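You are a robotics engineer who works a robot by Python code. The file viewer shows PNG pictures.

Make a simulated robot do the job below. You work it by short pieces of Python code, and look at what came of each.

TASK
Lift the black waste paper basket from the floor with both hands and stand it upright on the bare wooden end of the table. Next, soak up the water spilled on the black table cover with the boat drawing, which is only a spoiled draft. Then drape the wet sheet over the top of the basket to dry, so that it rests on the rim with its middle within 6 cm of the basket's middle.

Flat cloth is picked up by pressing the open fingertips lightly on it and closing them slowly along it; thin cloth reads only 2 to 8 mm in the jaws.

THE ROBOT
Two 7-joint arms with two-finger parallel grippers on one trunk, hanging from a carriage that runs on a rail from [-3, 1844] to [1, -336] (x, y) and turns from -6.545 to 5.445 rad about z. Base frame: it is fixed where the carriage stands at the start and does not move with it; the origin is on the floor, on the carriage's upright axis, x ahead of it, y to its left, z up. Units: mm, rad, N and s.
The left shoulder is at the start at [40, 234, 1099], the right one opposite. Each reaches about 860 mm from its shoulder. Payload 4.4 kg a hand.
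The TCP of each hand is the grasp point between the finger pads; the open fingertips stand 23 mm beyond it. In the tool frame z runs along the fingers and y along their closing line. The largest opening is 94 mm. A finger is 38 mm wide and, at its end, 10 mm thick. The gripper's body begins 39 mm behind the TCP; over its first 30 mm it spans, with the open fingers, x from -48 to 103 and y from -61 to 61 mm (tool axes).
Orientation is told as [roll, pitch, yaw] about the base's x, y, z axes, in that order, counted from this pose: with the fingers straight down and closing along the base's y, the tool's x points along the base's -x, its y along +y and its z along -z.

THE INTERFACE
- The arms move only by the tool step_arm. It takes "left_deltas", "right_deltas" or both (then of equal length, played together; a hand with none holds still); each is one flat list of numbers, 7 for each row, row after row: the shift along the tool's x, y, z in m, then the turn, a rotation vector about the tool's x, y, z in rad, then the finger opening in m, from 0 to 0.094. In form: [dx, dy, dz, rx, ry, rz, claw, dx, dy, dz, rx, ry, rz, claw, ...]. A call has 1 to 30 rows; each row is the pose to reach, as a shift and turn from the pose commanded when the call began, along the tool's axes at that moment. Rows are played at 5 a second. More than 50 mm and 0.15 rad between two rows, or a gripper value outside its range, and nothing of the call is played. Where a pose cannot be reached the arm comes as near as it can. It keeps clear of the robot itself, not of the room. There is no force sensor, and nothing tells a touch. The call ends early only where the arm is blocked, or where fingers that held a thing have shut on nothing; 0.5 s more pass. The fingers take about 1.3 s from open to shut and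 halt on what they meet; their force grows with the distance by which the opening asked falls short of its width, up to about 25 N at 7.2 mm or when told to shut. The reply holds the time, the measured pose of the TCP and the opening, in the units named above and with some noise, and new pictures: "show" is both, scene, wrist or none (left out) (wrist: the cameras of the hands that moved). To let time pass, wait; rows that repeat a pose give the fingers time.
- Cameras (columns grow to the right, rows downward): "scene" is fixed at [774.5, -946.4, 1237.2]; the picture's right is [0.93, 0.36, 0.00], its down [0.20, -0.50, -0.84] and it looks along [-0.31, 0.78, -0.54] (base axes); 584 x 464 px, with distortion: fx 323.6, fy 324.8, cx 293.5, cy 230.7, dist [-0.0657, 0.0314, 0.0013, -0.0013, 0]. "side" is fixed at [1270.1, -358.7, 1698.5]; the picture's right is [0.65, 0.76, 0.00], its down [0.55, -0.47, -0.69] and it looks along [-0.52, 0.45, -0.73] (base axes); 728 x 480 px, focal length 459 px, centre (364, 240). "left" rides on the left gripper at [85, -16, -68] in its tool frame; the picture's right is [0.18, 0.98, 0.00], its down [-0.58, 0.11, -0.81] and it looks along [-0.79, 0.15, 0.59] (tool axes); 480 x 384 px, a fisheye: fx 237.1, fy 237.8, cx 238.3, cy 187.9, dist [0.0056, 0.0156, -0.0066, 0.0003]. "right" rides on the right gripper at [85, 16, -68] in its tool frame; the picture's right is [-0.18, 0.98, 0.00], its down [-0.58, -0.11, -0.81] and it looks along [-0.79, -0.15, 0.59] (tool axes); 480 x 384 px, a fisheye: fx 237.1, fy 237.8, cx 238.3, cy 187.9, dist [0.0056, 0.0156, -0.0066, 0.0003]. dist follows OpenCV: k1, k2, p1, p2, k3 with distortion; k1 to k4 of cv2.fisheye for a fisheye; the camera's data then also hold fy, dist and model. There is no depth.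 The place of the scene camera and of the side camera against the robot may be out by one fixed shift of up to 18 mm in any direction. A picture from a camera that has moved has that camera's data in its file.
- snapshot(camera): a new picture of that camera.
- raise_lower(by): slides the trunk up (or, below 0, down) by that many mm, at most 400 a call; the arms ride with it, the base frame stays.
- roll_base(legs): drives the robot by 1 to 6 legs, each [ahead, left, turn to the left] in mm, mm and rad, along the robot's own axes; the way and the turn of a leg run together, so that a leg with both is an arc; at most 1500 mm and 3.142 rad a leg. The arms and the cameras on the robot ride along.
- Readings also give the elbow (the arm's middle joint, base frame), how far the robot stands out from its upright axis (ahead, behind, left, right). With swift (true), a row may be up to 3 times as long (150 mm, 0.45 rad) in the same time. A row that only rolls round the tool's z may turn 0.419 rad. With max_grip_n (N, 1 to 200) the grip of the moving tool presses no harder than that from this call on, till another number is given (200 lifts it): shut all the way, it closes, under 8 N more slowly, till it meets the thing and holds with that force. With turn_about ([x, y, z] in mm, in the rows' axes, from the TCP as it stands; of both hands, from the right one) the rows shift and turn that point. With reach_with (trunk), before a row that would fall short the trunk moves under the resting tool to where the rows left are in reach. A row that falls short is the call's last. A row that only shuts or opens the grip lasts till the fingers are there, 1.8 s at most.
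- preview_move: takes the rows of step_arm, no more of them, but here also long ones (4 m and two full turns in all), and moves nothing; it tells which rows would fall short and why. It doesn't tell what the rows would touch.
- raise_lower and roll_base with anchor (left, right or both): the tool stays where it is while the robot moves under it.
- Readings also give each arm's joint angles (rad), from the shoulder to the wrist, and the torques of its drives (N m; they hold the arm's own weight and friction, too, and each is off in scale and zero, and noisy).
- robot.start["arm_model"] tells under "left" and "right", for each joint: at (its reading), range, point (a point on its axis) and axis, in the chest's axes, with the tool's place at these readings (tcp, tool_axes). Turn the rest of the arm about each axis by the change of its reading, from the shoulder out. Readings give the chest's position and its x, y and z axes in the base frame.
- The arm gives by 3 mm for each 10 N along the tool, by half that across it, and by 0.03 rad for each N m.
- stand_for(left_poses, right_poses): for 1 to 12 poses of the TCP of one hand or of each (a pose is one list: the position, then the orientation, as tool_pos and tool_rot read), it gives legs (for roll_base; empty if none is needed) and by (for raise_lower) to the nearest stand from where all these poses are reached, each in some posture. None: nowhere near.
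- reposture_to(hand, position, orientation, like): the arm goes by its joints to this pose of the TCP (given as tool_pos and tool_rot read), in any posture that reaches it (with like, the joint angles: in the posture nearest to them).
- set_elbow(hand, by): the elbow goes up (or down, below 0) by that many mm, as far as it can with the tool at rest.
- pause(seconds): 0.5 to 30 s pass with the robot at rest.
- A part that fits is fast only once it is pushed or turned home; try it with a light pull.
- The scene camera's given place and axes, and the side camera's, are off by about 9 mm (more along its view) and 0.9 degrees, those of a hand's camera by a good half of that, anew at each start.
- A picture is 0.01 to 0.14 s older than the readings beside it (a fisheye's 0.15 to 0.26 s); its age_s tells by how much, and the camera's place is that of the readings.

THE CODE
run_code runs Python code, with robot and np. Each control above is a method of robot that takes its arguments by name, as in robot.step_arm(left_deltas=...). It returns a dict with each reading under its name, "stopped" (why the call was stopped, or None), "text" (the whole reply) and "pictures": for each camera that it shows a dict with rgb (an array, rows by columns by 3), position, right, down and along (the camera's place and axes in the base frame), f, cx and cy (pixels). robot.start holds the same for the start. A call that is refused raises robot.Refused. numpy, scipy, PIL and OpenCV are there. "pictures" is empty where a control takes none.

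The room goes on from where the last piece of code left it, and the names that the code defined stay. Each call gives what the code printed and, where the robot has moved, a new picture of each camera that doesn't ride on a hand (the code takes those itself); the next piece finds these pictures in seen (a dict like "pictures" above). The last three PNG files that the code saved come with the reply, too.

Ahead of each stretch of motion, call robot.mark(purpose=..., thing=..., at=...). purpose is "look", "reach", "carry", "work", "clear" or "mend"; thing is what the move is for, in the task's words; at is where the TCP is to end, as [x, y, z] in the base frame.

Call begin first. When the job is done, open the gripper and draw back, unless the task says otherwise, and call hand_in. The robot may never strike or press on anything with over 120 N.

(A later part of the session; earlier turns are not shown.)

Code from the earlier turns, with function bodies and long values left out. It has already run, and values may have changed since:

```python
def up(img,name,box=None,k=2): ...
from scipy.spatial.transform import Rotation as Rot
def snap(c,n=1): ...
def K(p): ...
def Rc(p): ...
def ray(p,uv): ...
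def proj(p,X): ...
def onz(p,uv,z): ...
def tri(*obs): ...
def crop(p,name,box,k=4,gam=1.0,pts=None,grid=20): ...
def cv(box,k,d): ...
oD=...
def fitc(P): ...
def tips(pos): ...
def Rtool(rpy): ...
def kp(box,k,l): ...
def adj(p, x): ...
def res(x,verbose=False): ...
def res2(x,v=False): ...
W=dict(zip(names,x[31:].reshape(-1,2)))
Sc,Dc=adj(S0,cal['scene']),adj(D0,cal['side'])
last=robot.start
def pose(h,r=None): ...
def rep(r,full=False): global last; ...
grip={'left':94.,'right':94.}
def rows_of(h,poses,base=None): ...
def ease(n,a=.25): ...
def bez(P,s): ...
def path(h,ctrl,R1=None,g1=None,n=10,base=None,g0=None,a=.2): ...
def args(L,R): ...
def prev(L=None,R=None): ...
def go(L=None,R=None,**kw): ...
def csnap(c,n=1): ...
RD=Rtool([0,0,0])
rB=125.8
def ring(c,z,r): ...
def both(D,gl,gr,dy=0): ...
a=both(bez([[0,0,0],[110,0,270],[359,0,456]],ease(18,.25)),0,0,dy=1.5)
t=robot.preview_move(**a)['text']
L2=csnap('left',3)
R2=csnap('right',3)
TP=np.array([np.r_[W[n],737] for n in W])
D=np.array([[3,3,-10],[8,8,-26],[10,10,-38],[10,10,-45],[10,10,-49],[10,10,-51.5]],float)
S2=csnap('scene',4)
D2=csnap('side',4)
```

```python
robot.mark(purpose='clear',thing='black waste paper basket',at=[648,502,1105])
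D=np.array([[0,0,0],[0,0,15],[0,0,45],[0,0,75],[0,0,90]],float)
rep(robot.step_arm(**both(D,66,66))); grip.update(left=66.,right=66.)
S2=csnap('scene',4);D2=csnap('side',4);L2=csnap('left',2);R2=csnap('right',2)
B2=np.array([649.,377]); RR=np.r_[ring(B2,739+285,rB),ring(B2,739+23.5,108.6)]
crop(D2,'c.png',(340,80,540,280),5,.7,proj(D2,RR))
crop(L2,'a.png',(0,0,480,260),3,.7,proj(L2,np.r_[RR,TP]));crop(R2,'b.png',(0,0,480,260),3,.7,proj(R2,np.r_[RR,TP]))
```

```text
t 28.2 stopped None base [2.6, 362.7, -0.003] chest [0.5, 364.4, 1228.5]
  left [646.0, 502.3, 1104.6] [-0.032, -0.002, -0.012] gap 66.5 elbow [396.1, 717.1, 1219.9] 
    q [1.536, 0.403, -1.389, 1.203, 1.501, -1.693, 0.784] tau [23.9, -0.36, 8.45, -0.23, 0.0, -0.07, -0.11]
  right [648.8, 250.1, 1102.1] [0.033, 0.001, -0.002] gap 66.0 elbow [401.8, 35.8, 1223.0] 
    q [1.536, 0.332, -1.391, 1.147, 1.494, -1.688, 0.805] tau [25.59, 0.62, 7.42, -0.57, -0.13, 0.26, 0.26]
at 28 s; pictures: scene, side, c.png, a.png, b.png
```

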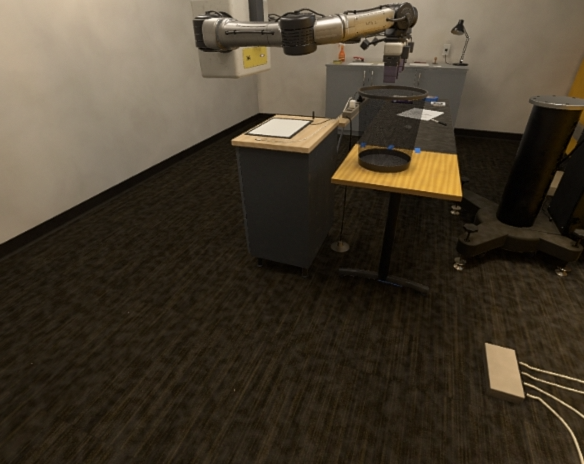

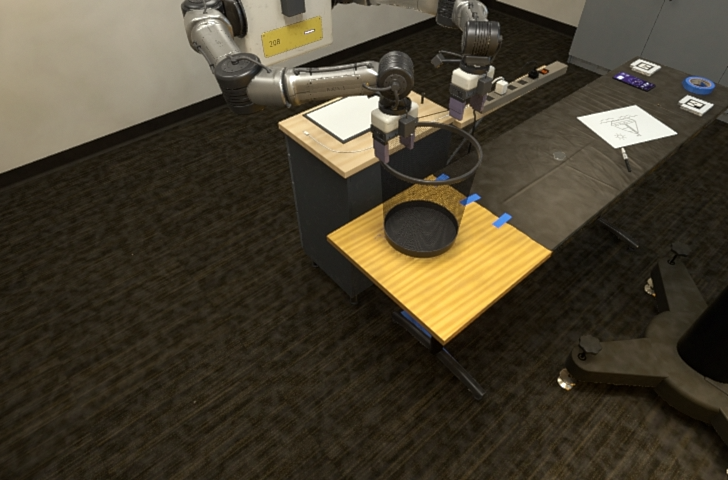

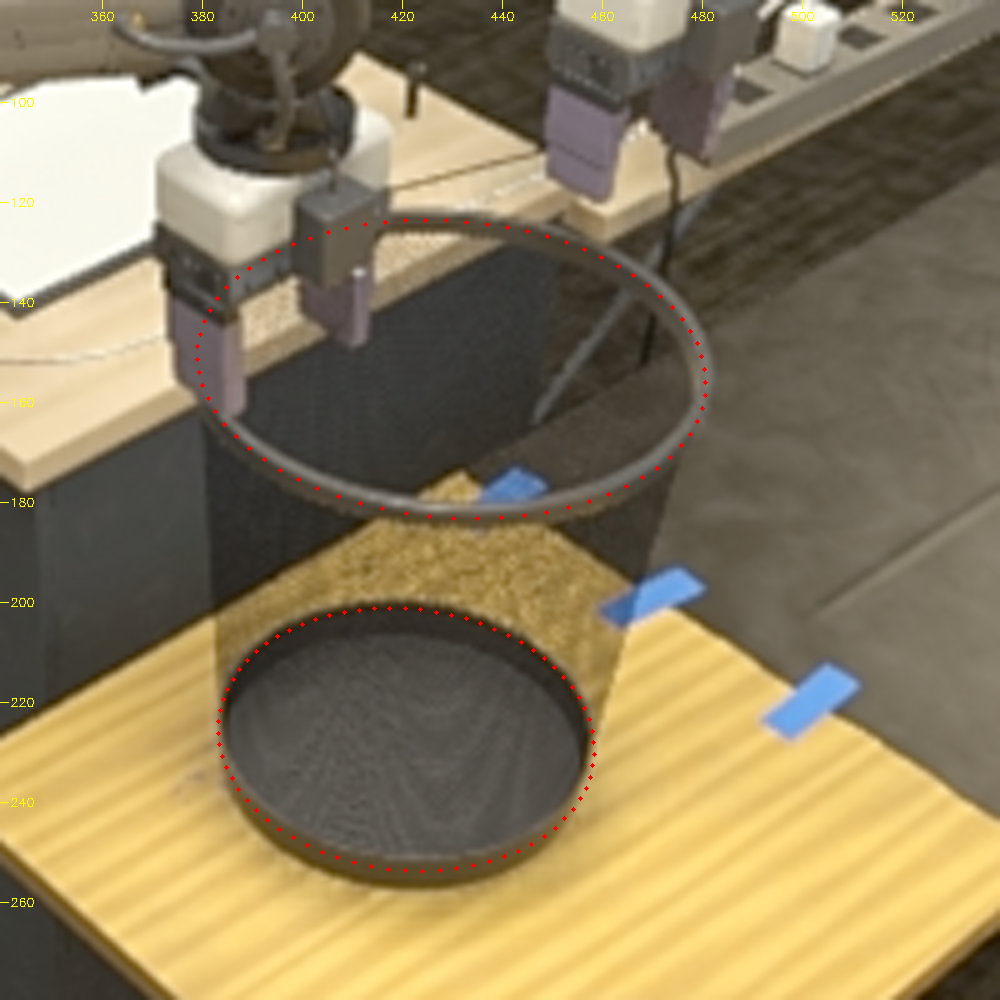

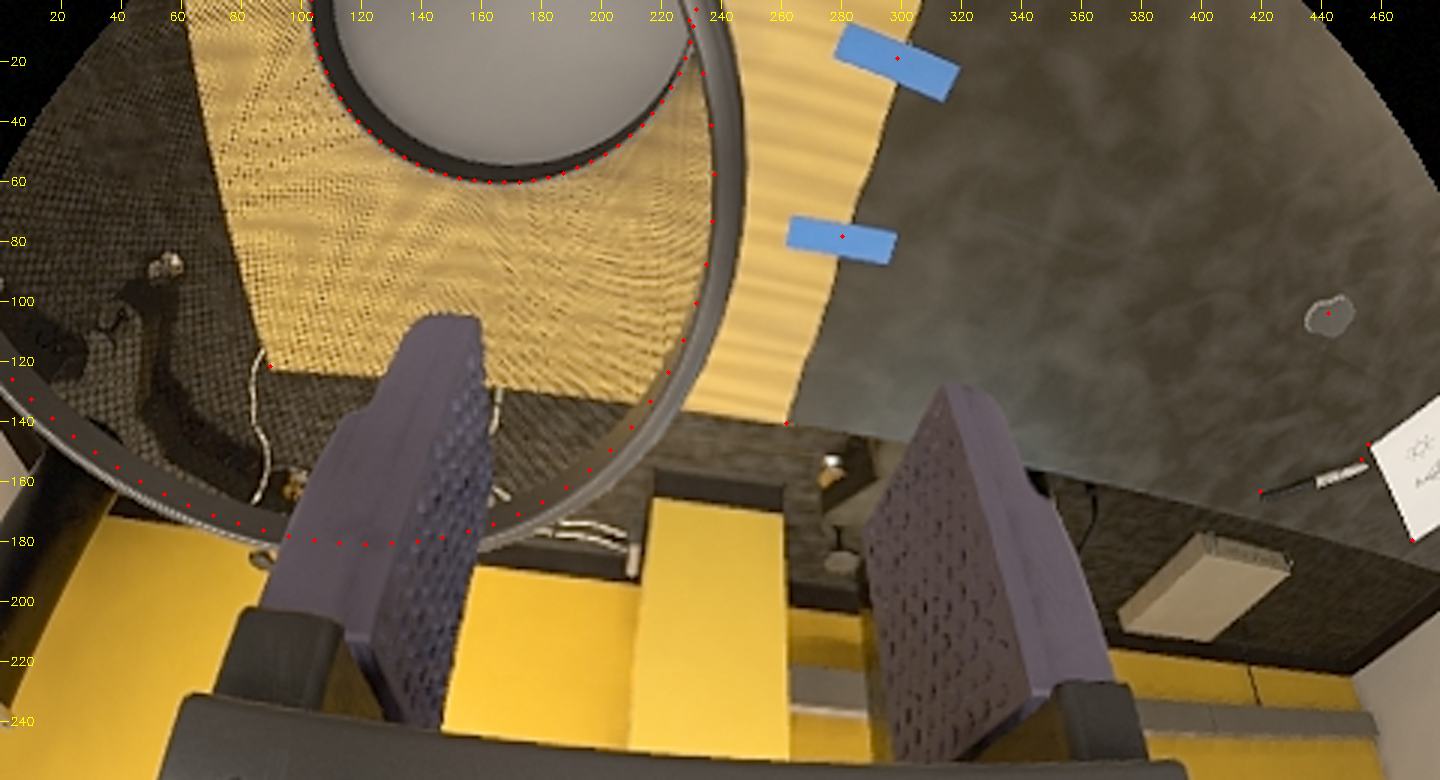

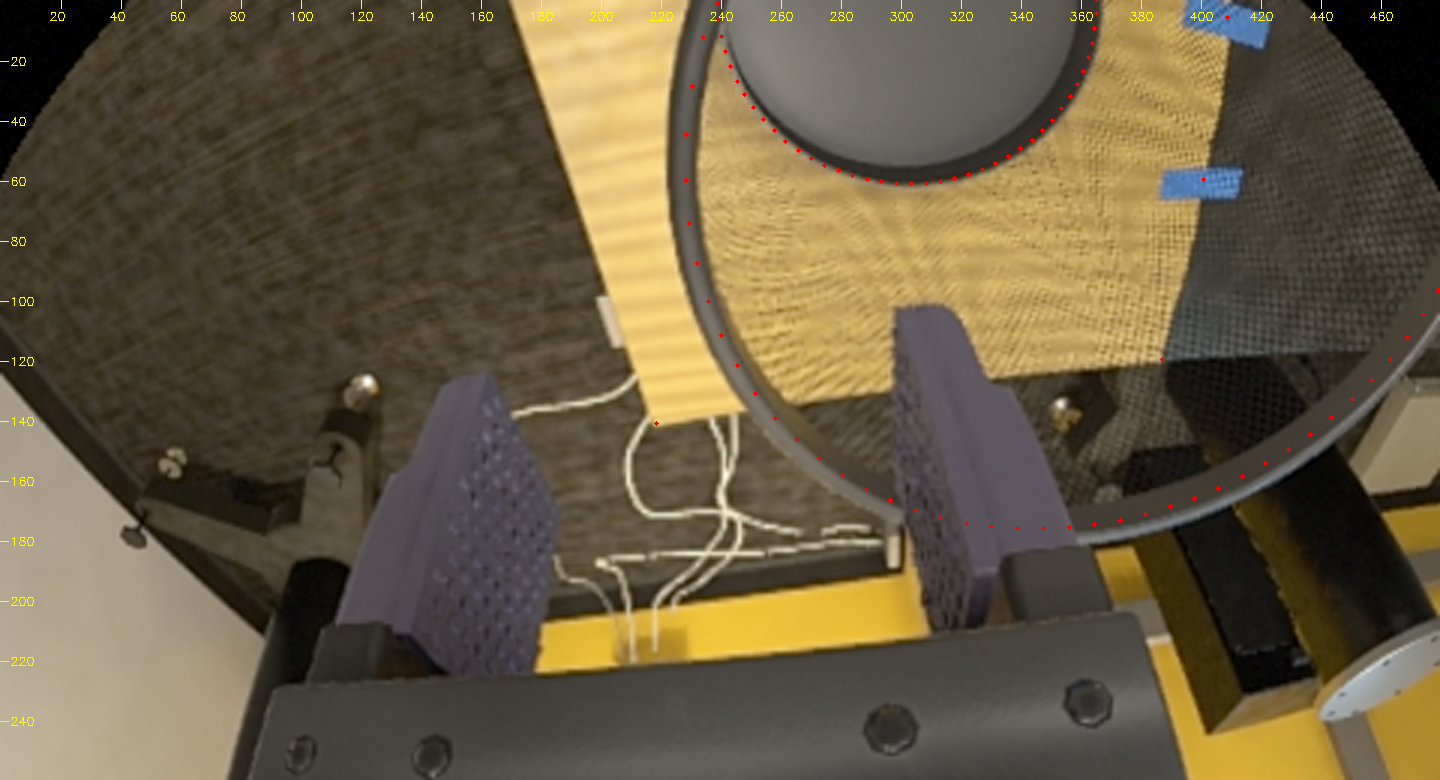

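```python
B2=np.array([650.,378])
robot.mark(purpose='reach',thing='boat drawing',at=[749,1379,763])
rep(robot.roll_base(legs=[[0,1020,0]]))
R3=csnap('right',3);L3=csnap('left',3)
if not last['stopped']: rep(robot.roll_base(legs=[[0,0,0.8]],anchor='right'))
crop(L3,'a.png',(0,0,480,260),3,.7,proj(L3,TP));crop(R3,'b.png',(0,0,480,260),3,.7,proj(R3,TP))
```

```text
t 33.5 stopped None base [1.4, 1364.0, -0.012] chest [-2.6, 1362.8, 1228.4]
  left [645.9, 1497.0, 1104.5] [-0.031, -0.005, -0.02] gap 66.5 elbow [398.6, 1713.3, 1221.1] 
    q [1.536, 0.403, -1.389, 1.204, 1.501, -1.693, 0.785] tau [23.68, -0.55, 8.6, 0.52, 0.08, -0.05, -0.17]
  right [646.0, 1244.7, 1101.9] [0.031, 0.002, -0.006] gap 66.0 elbow [398.6, 1032.2, 1222.5] 
    q [1.536, 0.332, -1.391, 1.148, 1.494, -1.688, 0.806] tau [25.22, 1.64, 7.89, -0.22, 0.0, 0.31, 0.25]
t 40.5 stopped None base [-3.1, 1363.2, 0.788] chest [-2.2, 1363.1, 1229.7]
  left [355.6, 1919.7, 1104.3] [-0.03, -0.001, 0.776] gap 66.5 elbow [26.9, 1896.0, 1223.7] 
    q [1.534, 0.403, -1.389, 1.204, 1.501, -1.691, 0.785] tau [23.84, 0.35, 8.1, 0.37, 0.01, -0.04, -0.15]
  right [646.3, 1243.6, 1100.4] [0.034, 0.001, -0.011] gap 66.0 elbow [466.3, 969.4, 1238.1] 
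    q [1.358, 1.63, -1.271, 1.916, 1.628, -1.62, 1.089] tau [8.83, 5.21, 8.65, -1.57, -0.07, 0.28, 0.29]
at 40 s; pictures: scene, side, a.png, b.png
```

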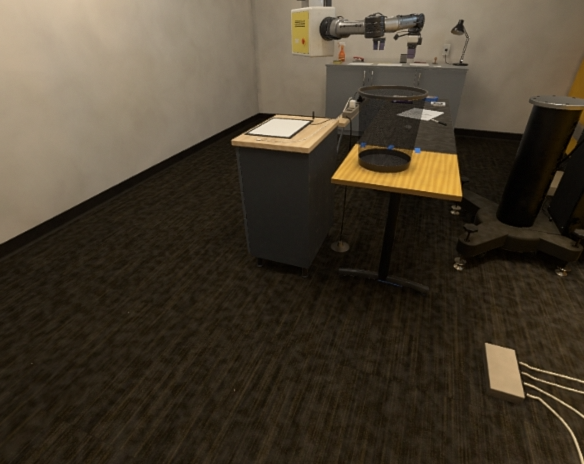

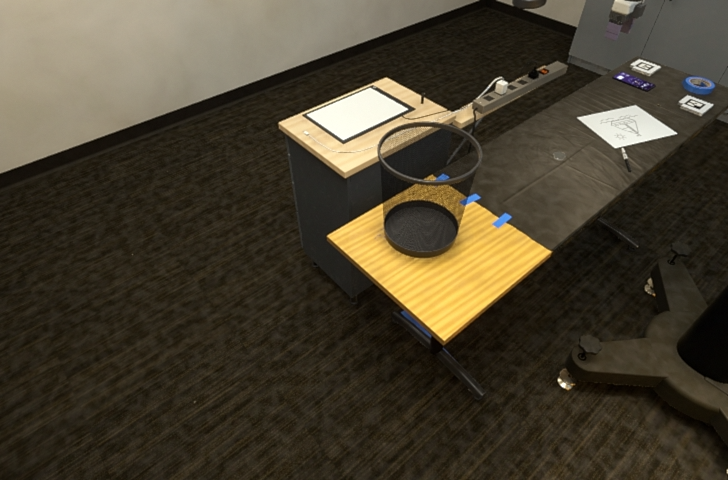

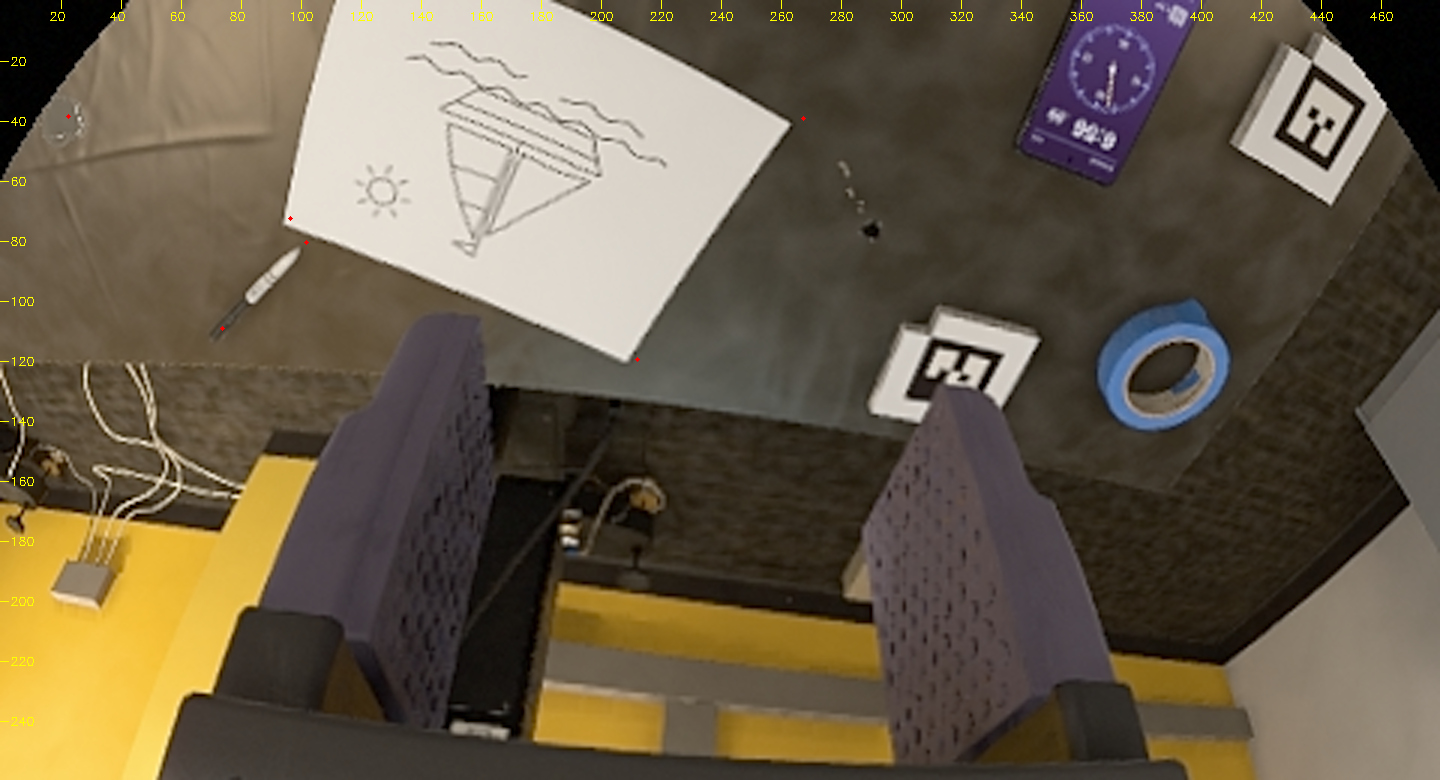

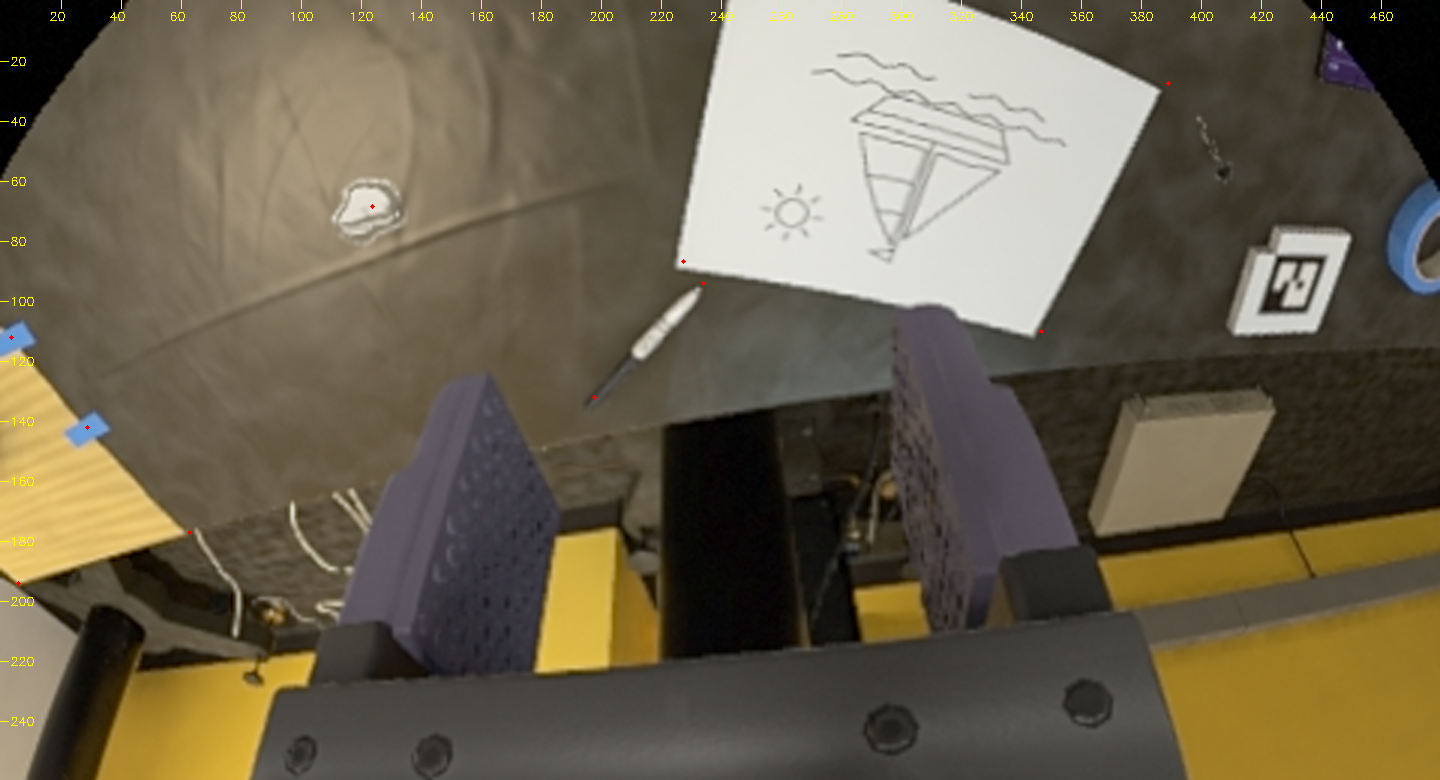

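```python
o3L=cv((0,0),3,dict(P2=(793,124),P3=(629,363),P4=(284,224),m1=(299,249),m2=(214,338),pud=(62,122)))
o3R=cv((0,0),3,dict(P2=(1162,91),P3=(1035,338),P4=(676,268),m1=(700,288),m2=(587,406),pud=(368,209)))
for n in o3L: print(n,tri((L3,o3L[n]),(R3,o3R[n])),onz(L3,o3L[n],741)[0],onz(R3,o3R[n],741)[0],onz(Dc,oD[n],741)[0])
Q={n:(onz(L3,o3L[n],741)[0]+onz(R3,o3R[n],741)[0])/2 for n in o3L}
Cs=(Q['P2']+Q['P4'])/2; e=Q['P3']-Q['P4']; print(Cs,np.linalg.norm(e),np.linalg.norm(Q['P3']-Q['P2']),np.arctan2(e[1],e[0]))
print(onz(R3,np.array([(332,217),(405,207),(372,179),(358,242)])/3-.5,741))
psi=np.arctan2(e[1],e[0]); RS=Rtool([0,0,psi])
Rp=path('right',[[Cs[0],Cs[1],950],[Cs[0],Cs[1],800]],RS,70,n=12)
prev(None,Rp+[(np.r_[Cs[:2],755],RS,70),(np.r_[700,1015,755],RS,70)])
```

```text
P2 (array([ 701.8, 1545.1,  739.1]), [array([-0.1,  0.2]), array([-0. , -0.2])]) [ 700.668 1544.834  741.   ] [ 701.649 1543.918  741.   ] [ 699.362 1543.369  741.   ]
P3 (array([ 904.5, 1466.4,  739.7]), [array([-0. ,  0.2]), array([-0. , -0.2])]) [ 902.807 1466.436  741.   ] [ 904.196 1465.911  741.   ] [ 904.072 1464.014  741.   ]
P4 (array([ 802.5, 1202.7,  738.1]), [array([ 0., -0.]), array([0., 0.])]) [ 800.958 1204.643  741.   ] [ 800.74  1203.094  741.   ] [ 802.461 1200.75   741.   ]
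m1 (array([ 818.6, 1216.1,  745.3]), [array([ 0. , -0.4]), array([0.1, 0.4])]) [ 822.195 1213.072  741.   ] [ 820.19  1215.729  741.   ] [ 817.41 1222.92  741.  ]
m2 (array([ 906.9, 1106.3,  741.9]), [array([ 0. , -0.5]), array([0.1, 0.5])]) [ 909.366 1104.729  741.   ] [ 905.96  1106.213  741.   ] [ 903.553 1113.893  741.   ]
pud (array([ 696.7, 1016.9,  743.7]), [array([-0. , -0.7]), array([0.2, 0.7])]) [ 699.252 1013.365  741.   ] [ 695.892 1015.62   741.   ] [ 698.873 1012.099  741.   ]
[ 751.004 1374.122  741.   ] 281.6758169101169 216.929840411296 1.1977701497900786
[[ 691.503  987.719  741.   ]
 [ 703.946 1041.217  741.   ]
 [ 676.843 1028.308  741.   ]
 [ 716.207  996.672  741.   ]]
every row is in reach
at 40 s; pictures: scene, side
```

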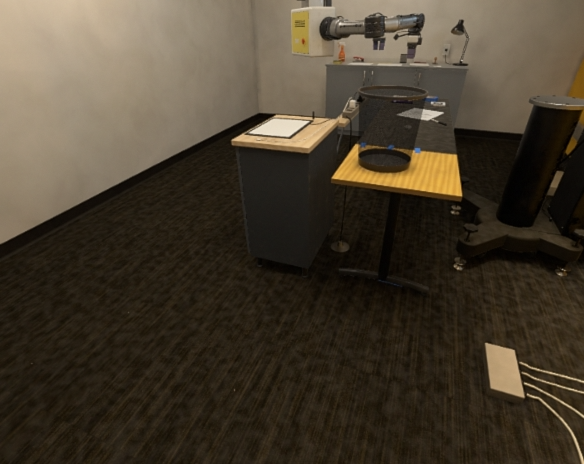

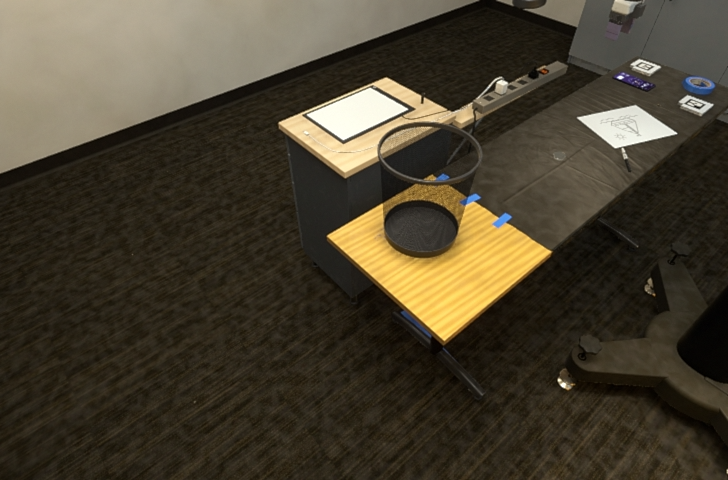

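```python
Rp=path('right',[[Cs[0],Cs[1],950],[Cs[0],Cs[1],775]],RS,70,n=13,a=.25)
go(None,Rp)
R4=csnap('right',2);D4=csnap('side',3)
crop(R4,'a.png',(0,0,480,260),3,1.3);crop(D4,'b.png',(500,20,728,200),5,.9)
print(R4['position'],R4['right'])
```

```text
t 43.4 stopped None base [-3.1, 1363.2, 0.788] chest [-2.2, 1363.1, 1229.7]
  left [355.7, 1919.7, 1104.4] [-0.03, -0.001, 0.776] gap 66.5 elbow [26.9, 1896.0, 1223.7] 
    q [1.534, 0.403, -1.389, 1.204, 1.501, -1.691, 0.785] tau [23.32, 0.45, 8.83, 0.39, 0.03, -0.09, -0.08]
  right [751.2, 1372.1, 777.7] [0.004, 0.0, 1.192] gap 70.0 elbow [540.1, 1174.8, 1092.6] 
    q [0.979, 0.92, -1.44, 0.983, 1.466, -1.091, -0.346] tau [18.43, 9.31, 6.36, -0.58, -0.25, 0.27, 0.32]
[ 705.933 1301.929  849.861] [-0.848  0.529  0.008]
at 43 s; pictures: scene, side, a.png, b.png
```

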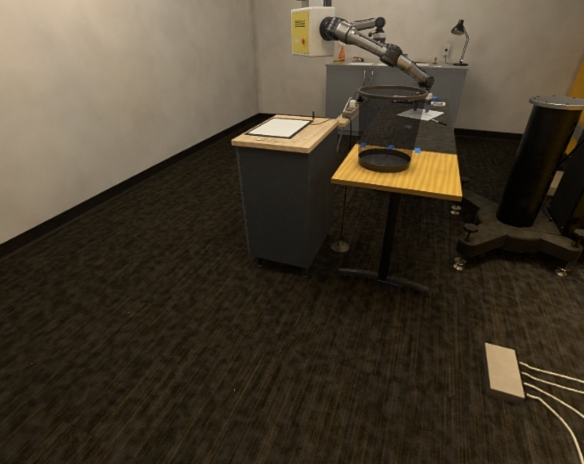

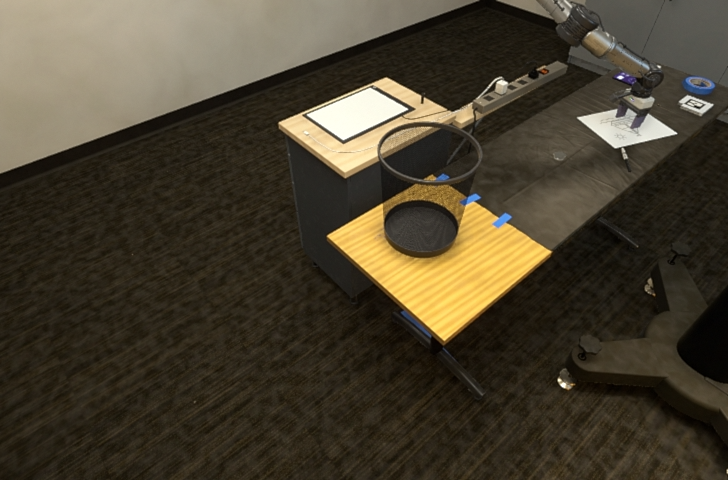

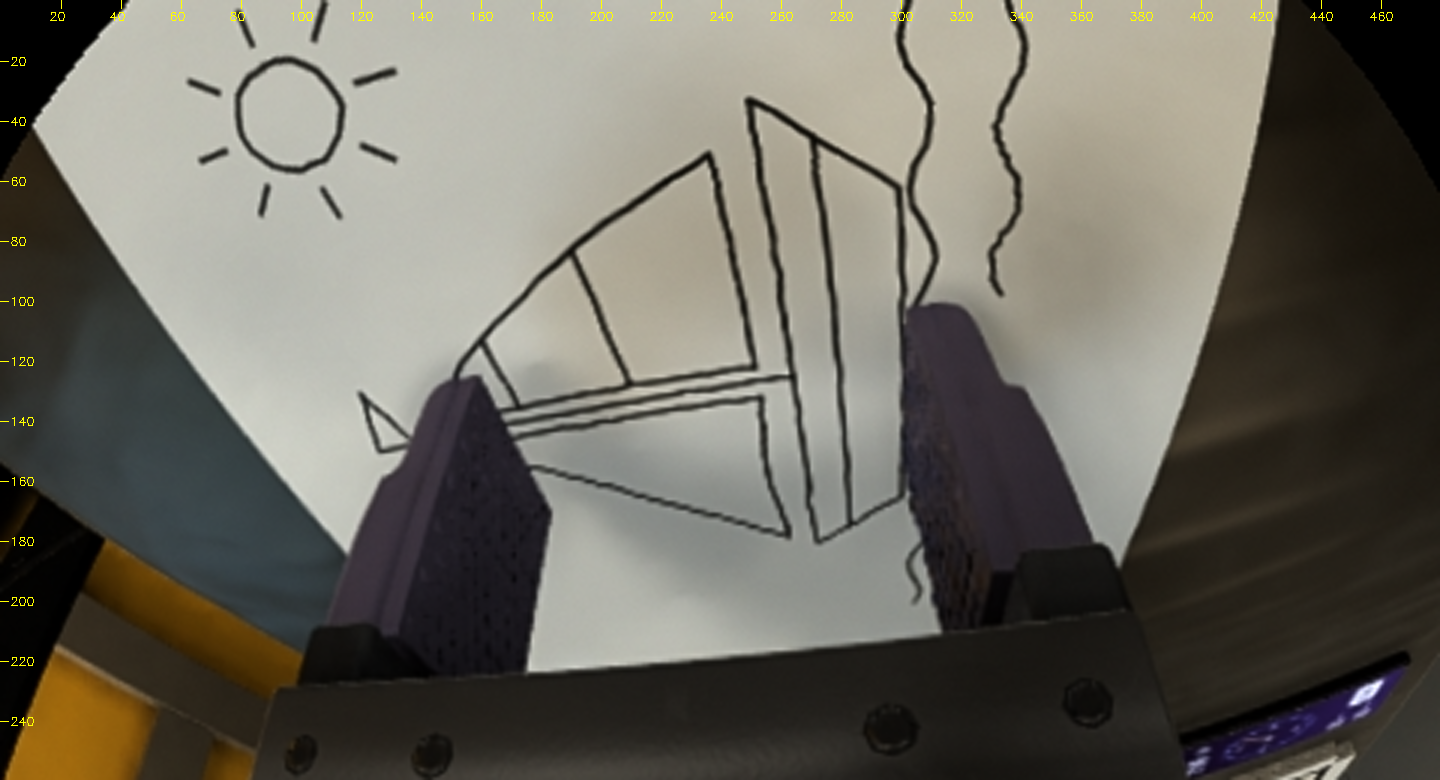

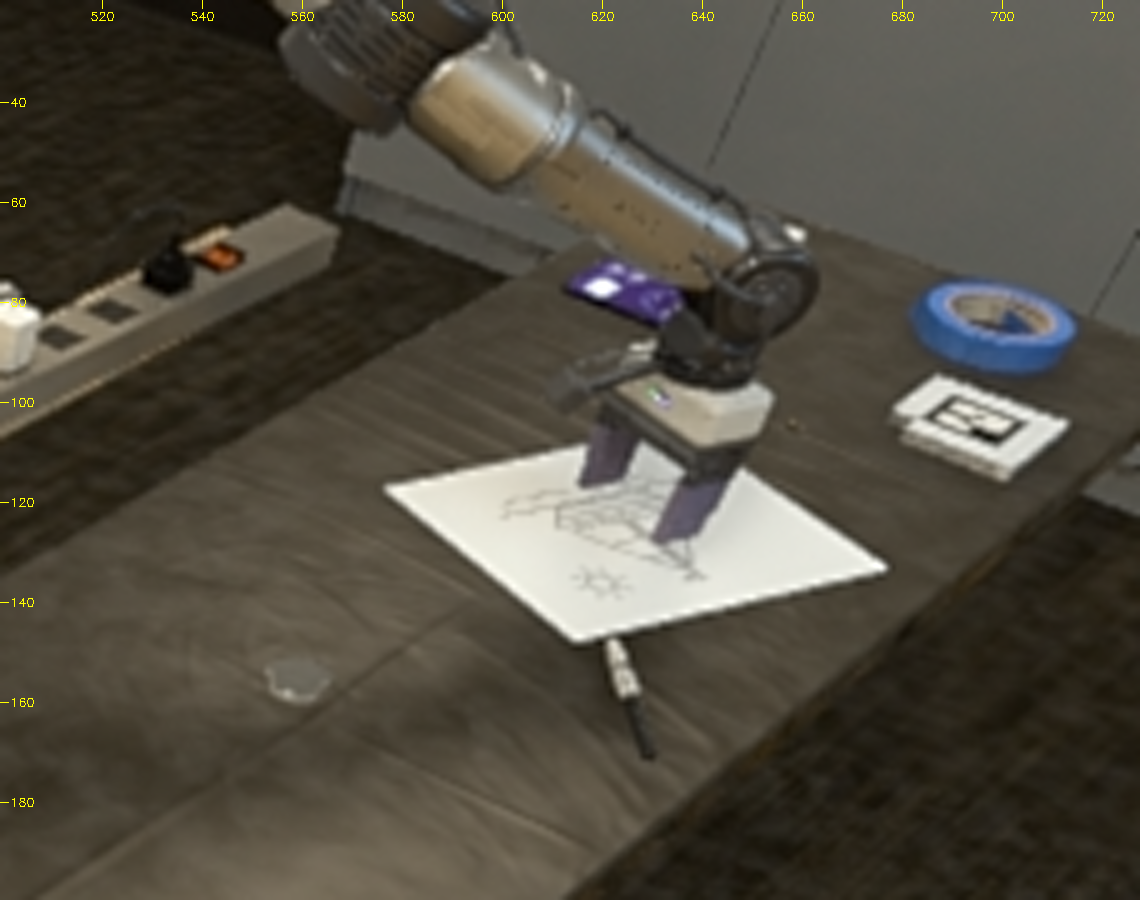

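```python
f3=cv((0,0),3,dict(sun=(792,213),s1=(860,133),h1=(852,120),h2=(1010,163),s2=(1000,171)))
f3L=cv((0,0),3,dict(sun=(382,191),s1=(447,123),h1=(440,108),h2=(602,175),s2=(590,181)))
f4=cv((0,0),3,dict(sun=(290,115),s1=(710,154),h1=(749,99),h2=(818,542),s2=(790,537)))
for n in f3: print(n,tri((R3,f3[n]),(R4,f4[n])),tri((R3,f3[n]),(L3,f3L[n]))[0])
am=robot.start['arm_model']
def fk(h,q,r=None):
    r=r or last; m=am[h]; Pp=np.array(m['point'],float);A=np.array(m['axis'],float);t=np.array(m['tcp'],float);Rt=np.array(m['tool_axes'],float).T
    for i in range(7):
        Rj=Rot.from_rotvec(A[i]/np.linalg.norm(A[i])*(q[i]-m['at'][i])).as_matrix()
        Pp[i+1:]=(Pp[i+1:]-Pp[i])@Rj.T+Pp[i];A[i+1:]=A[i+1:]@Rj.T;t=Rj@(t-Pp[i])+Pp[i];Rt=Rj@Rt
    C=np.array(r['chest axes']).T;o=np.array(r['chest position'])
    J=np.array([np.cross(A[i],t-Pp[i]) for i in range(7)])@C.T/1000
    return C@t+o,C@Rt,J
def force(h,r0,r1):
    J=fk(h,r1[h+'_joint angles'],r1)[2]; d=np.array(r1[h+'_joint torques'])-np.array(r0[h+'_joint torques'])
    return -np.linalg.lstsq(J,d,rcond=None)[0]
print(fk('right',last['right_joint angles'])[0]); free=last
```

```text
sun (array([ 776.9, 1287.1,  738.8]), [array([0.6, 0.5]), array([ 0.5, -3.1])]) [ 775.8 1286.1  738.5]
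s1 (array([ 728. , 1337.5,  734.6]), [array([0.8, 0.5]), array([ 0.5, -3.4])]) [ 725.4 1335.4  738.9]
h1 (array([ 718.5, 1333.3,  732.8]), [array([0.6, 0.2]), array([-0.3, -2.3])]) [ 715.6 1331.2  739.2]
h2 (array([ 756.4, 1435.2,  739. ]), [array([0.1, 0.7]), array([ 1.6, -1.2])]) [ 755.4 1435.7  737.3]
s2 (array([ 760.8, 1427.4,  741. ]), [array([0. , 0.6]), array([ 1.4, -1. ])]) [ 760.5 1428.4  737.9]
[ 750.038 1372.758  776.896]
at 43 s; pictures: none, as the robot has not moved
```

```python
def rel(rows,**kw):
    # rows: (dx,dy,dz world mm, gap) from the commanded pose, right hand
    Rb=pose('right')[1]; out=[]
    for d in rows: out+=list(Rb.T@np.array(d[:3],float)/1000)+[0,0,0,d[3]/1000]
    r=robot.step_arm(right_deltas=[float(v) for v in out],**kw); grip['right']=rows[-1][3]; return rep(r)
def rep(r,full=False):
    global last; last=r; h='right'
    print('t',r['time_s'],'stopped',r['stopped'],'base',r['robot x, y, heading'],'chest',r['chest position'])
    print(' ',h,r[h+'_tool_pos'],r[h+'_tool_rot'],'gap',r[h+'_finger_gap'],'fk',fk(h,r[h+'_joint angles'],r)[0],'\n    q',r[h+'_joint angles'],'tau',r[h+'_joint torques'])
    return r
rel([(0,1,-8,70),(0,1,-13,70),(0,1,-16,70)])
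print(force('right',free,last))
R5=csnap('right',2);crop(R5,'a.png',(0,0,480,260),3,1.3)
```

```text
t 44.3 stopped None base [-3.1, 1363.2, 0.788] chest [-1.7, 1363.0, 1229.9]
  right [752.3, 1373.7, 763.4] [-0.001, -0.003, 1.191] gap 69.7 fk [ 751.374 1374.111  763.071] 
    q [0.96, 0.888, -1.435, 0.93, 1.466, -1.07, -0.367] tau [15.66, 8.86, 4.9, -0.93, -0.03, 0.35, 0.22]
[-0.246  0.528  5.41 ]
at 44 s; pictures: scene, side, a.png
```

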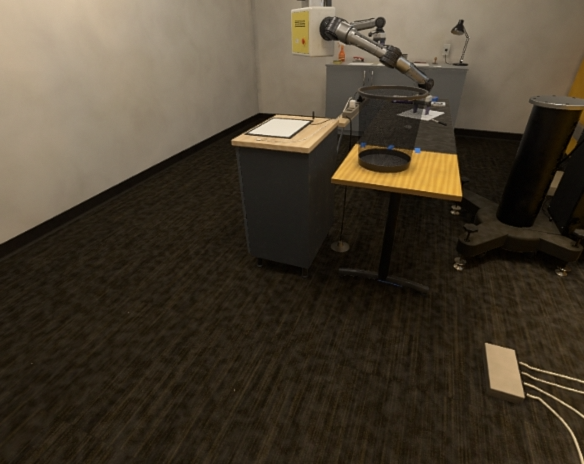

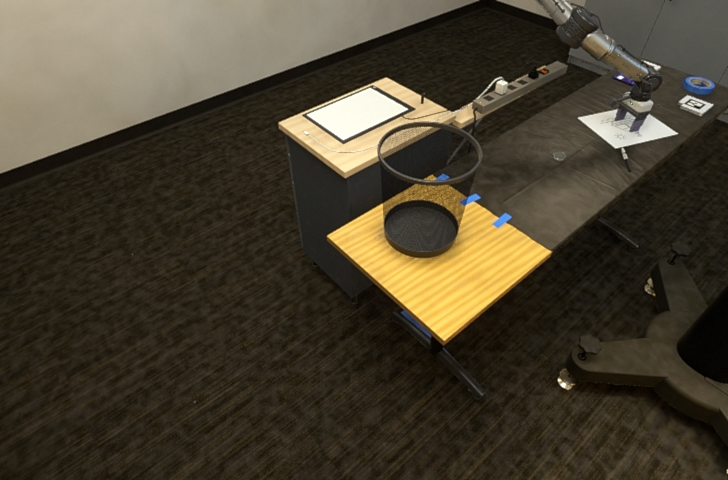

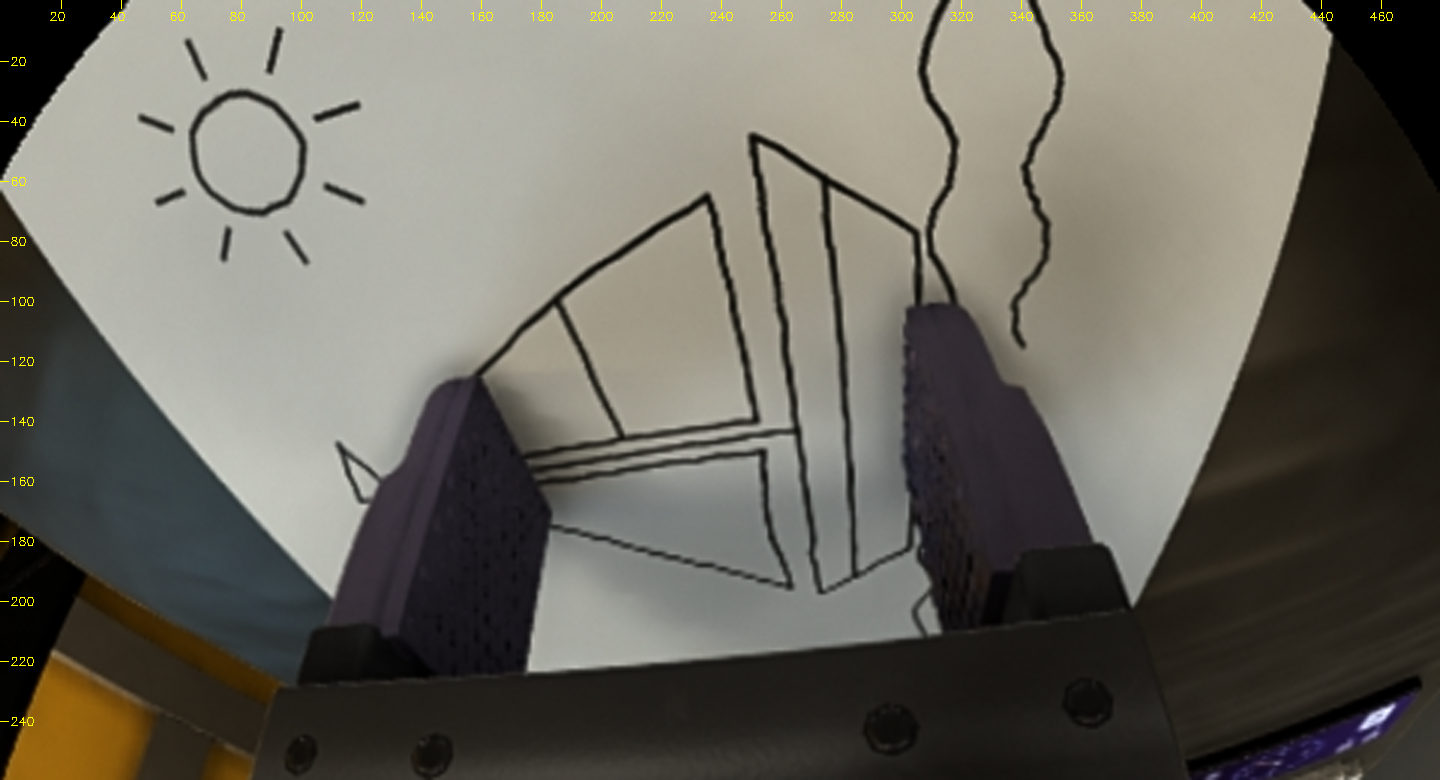

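```python
rel([(0,0,-0.5,g) for g in (65,60,55,50,45,40)])
print(force('right',free,last))
def look(k=3):
    global Rn,Dn,Sn
    Rn=csnap('right',2);Dn=csnap('side',4);Sn=csnap('scene',4)
    crop(Rn,'a.png',(0,0,480,280),k,1.0);crop(Dn,'b.png',(480,20,728,220),5,.9)
look()
```

```text
t 47.3 stopped None base [-3.1, 1363.2, 0.788] chest [-1.7, 1363.0, 1229.7]
  right [752.2, 1374.0, 763.5] [-0.001, -0.003, 1.194] gap 38.8 fk [ 751.815 1373.839  763.19 ] 
    q [0.958, 0.89, -1.431, 0.932, 1.464, -1.068, -0.367] tau [15.77, 8.19, 4.47, -1.07, -0.14, 0.38, 0.28]
[-1.388 -0.427  7.054]
at 47 s; pictures: scene, side, a.png, b.png
```

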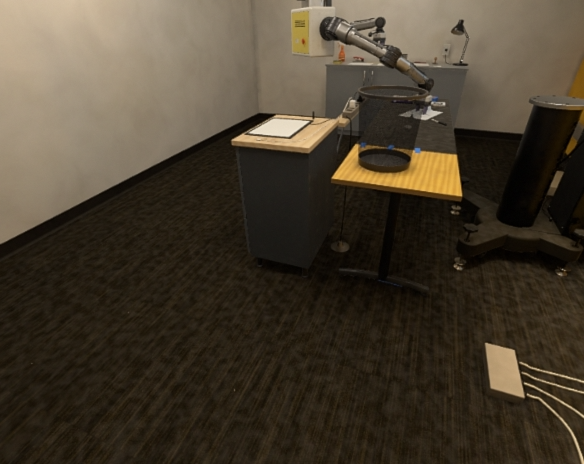

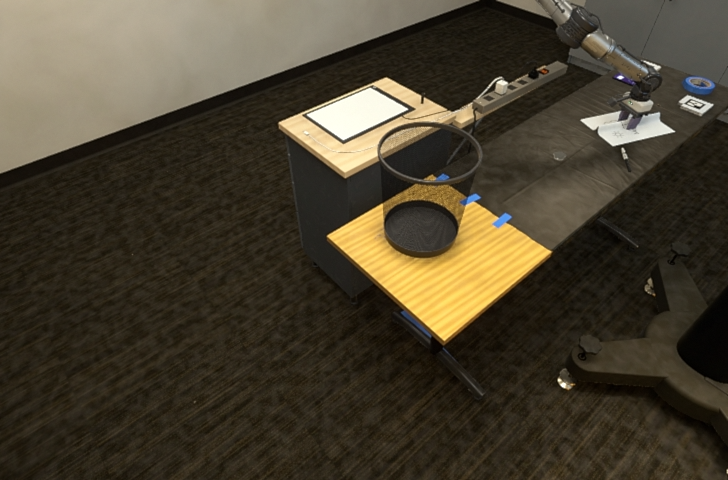

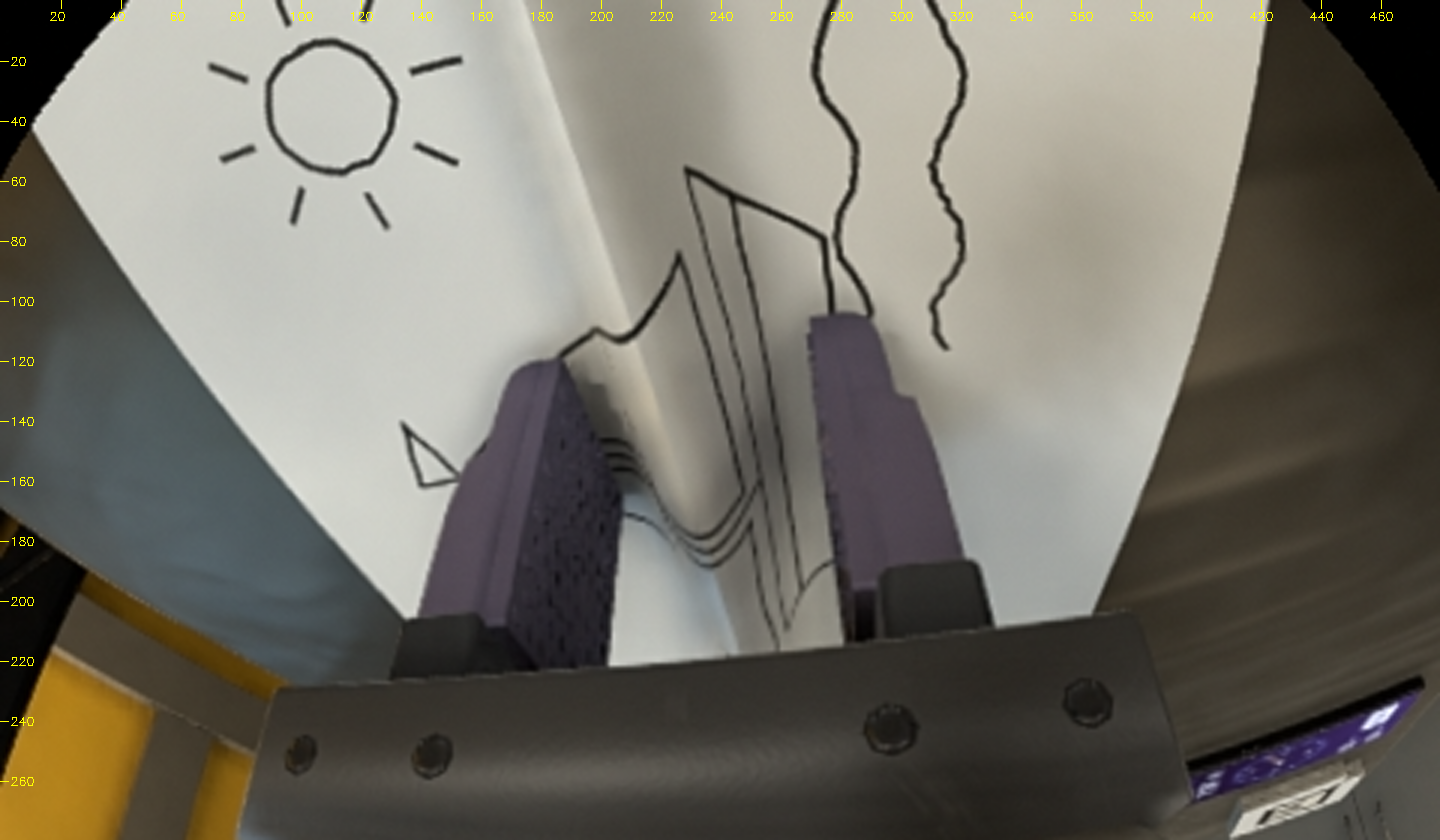

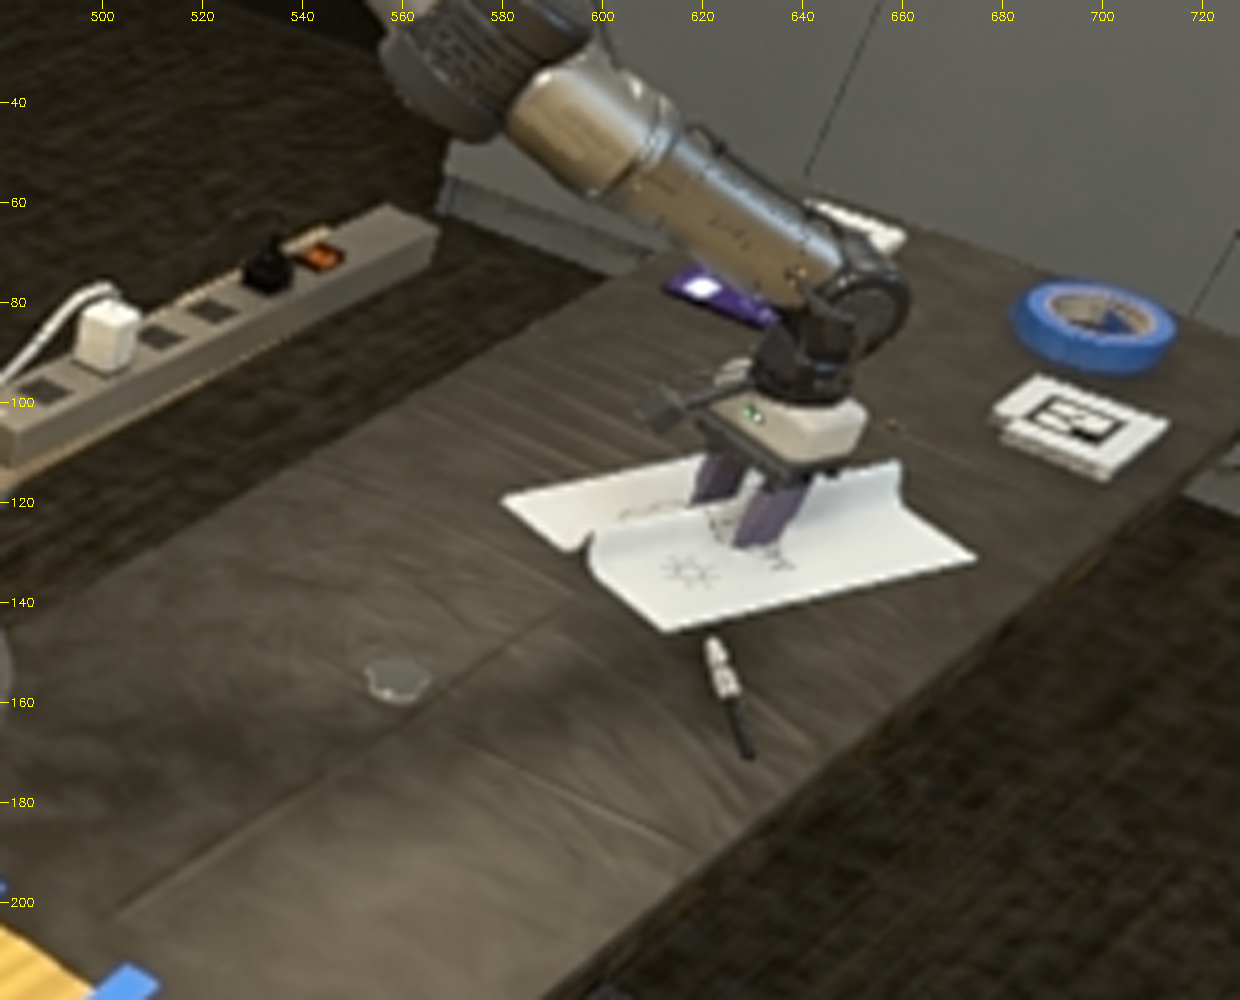

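```python
rel([(0,0,0,g) for g in (33,26,19,13,0)])
print(force('right',free,last))
look()
```

```text
t 54.3 stopped None base [-3.1, 1363.2, 0.788] chest [-1.7, 1363.0, 1229.7]
  right [752.1, 1374.2, 763.4] [0.0, -0.005, 1.2] gap 3.7 fk [ 751.596 1373.601  763.19 ] 
    q [0.958, 0.89, -1.431, 0.932, 1.464, -1.07, -0.372] tau [15.71, 8.35, 4.37, -1.06, -0.12, 0.42, 0.23]
[-1.254 -0.188  6.958]
at 54 s; pictures: scene, side, a.png, b.png
```

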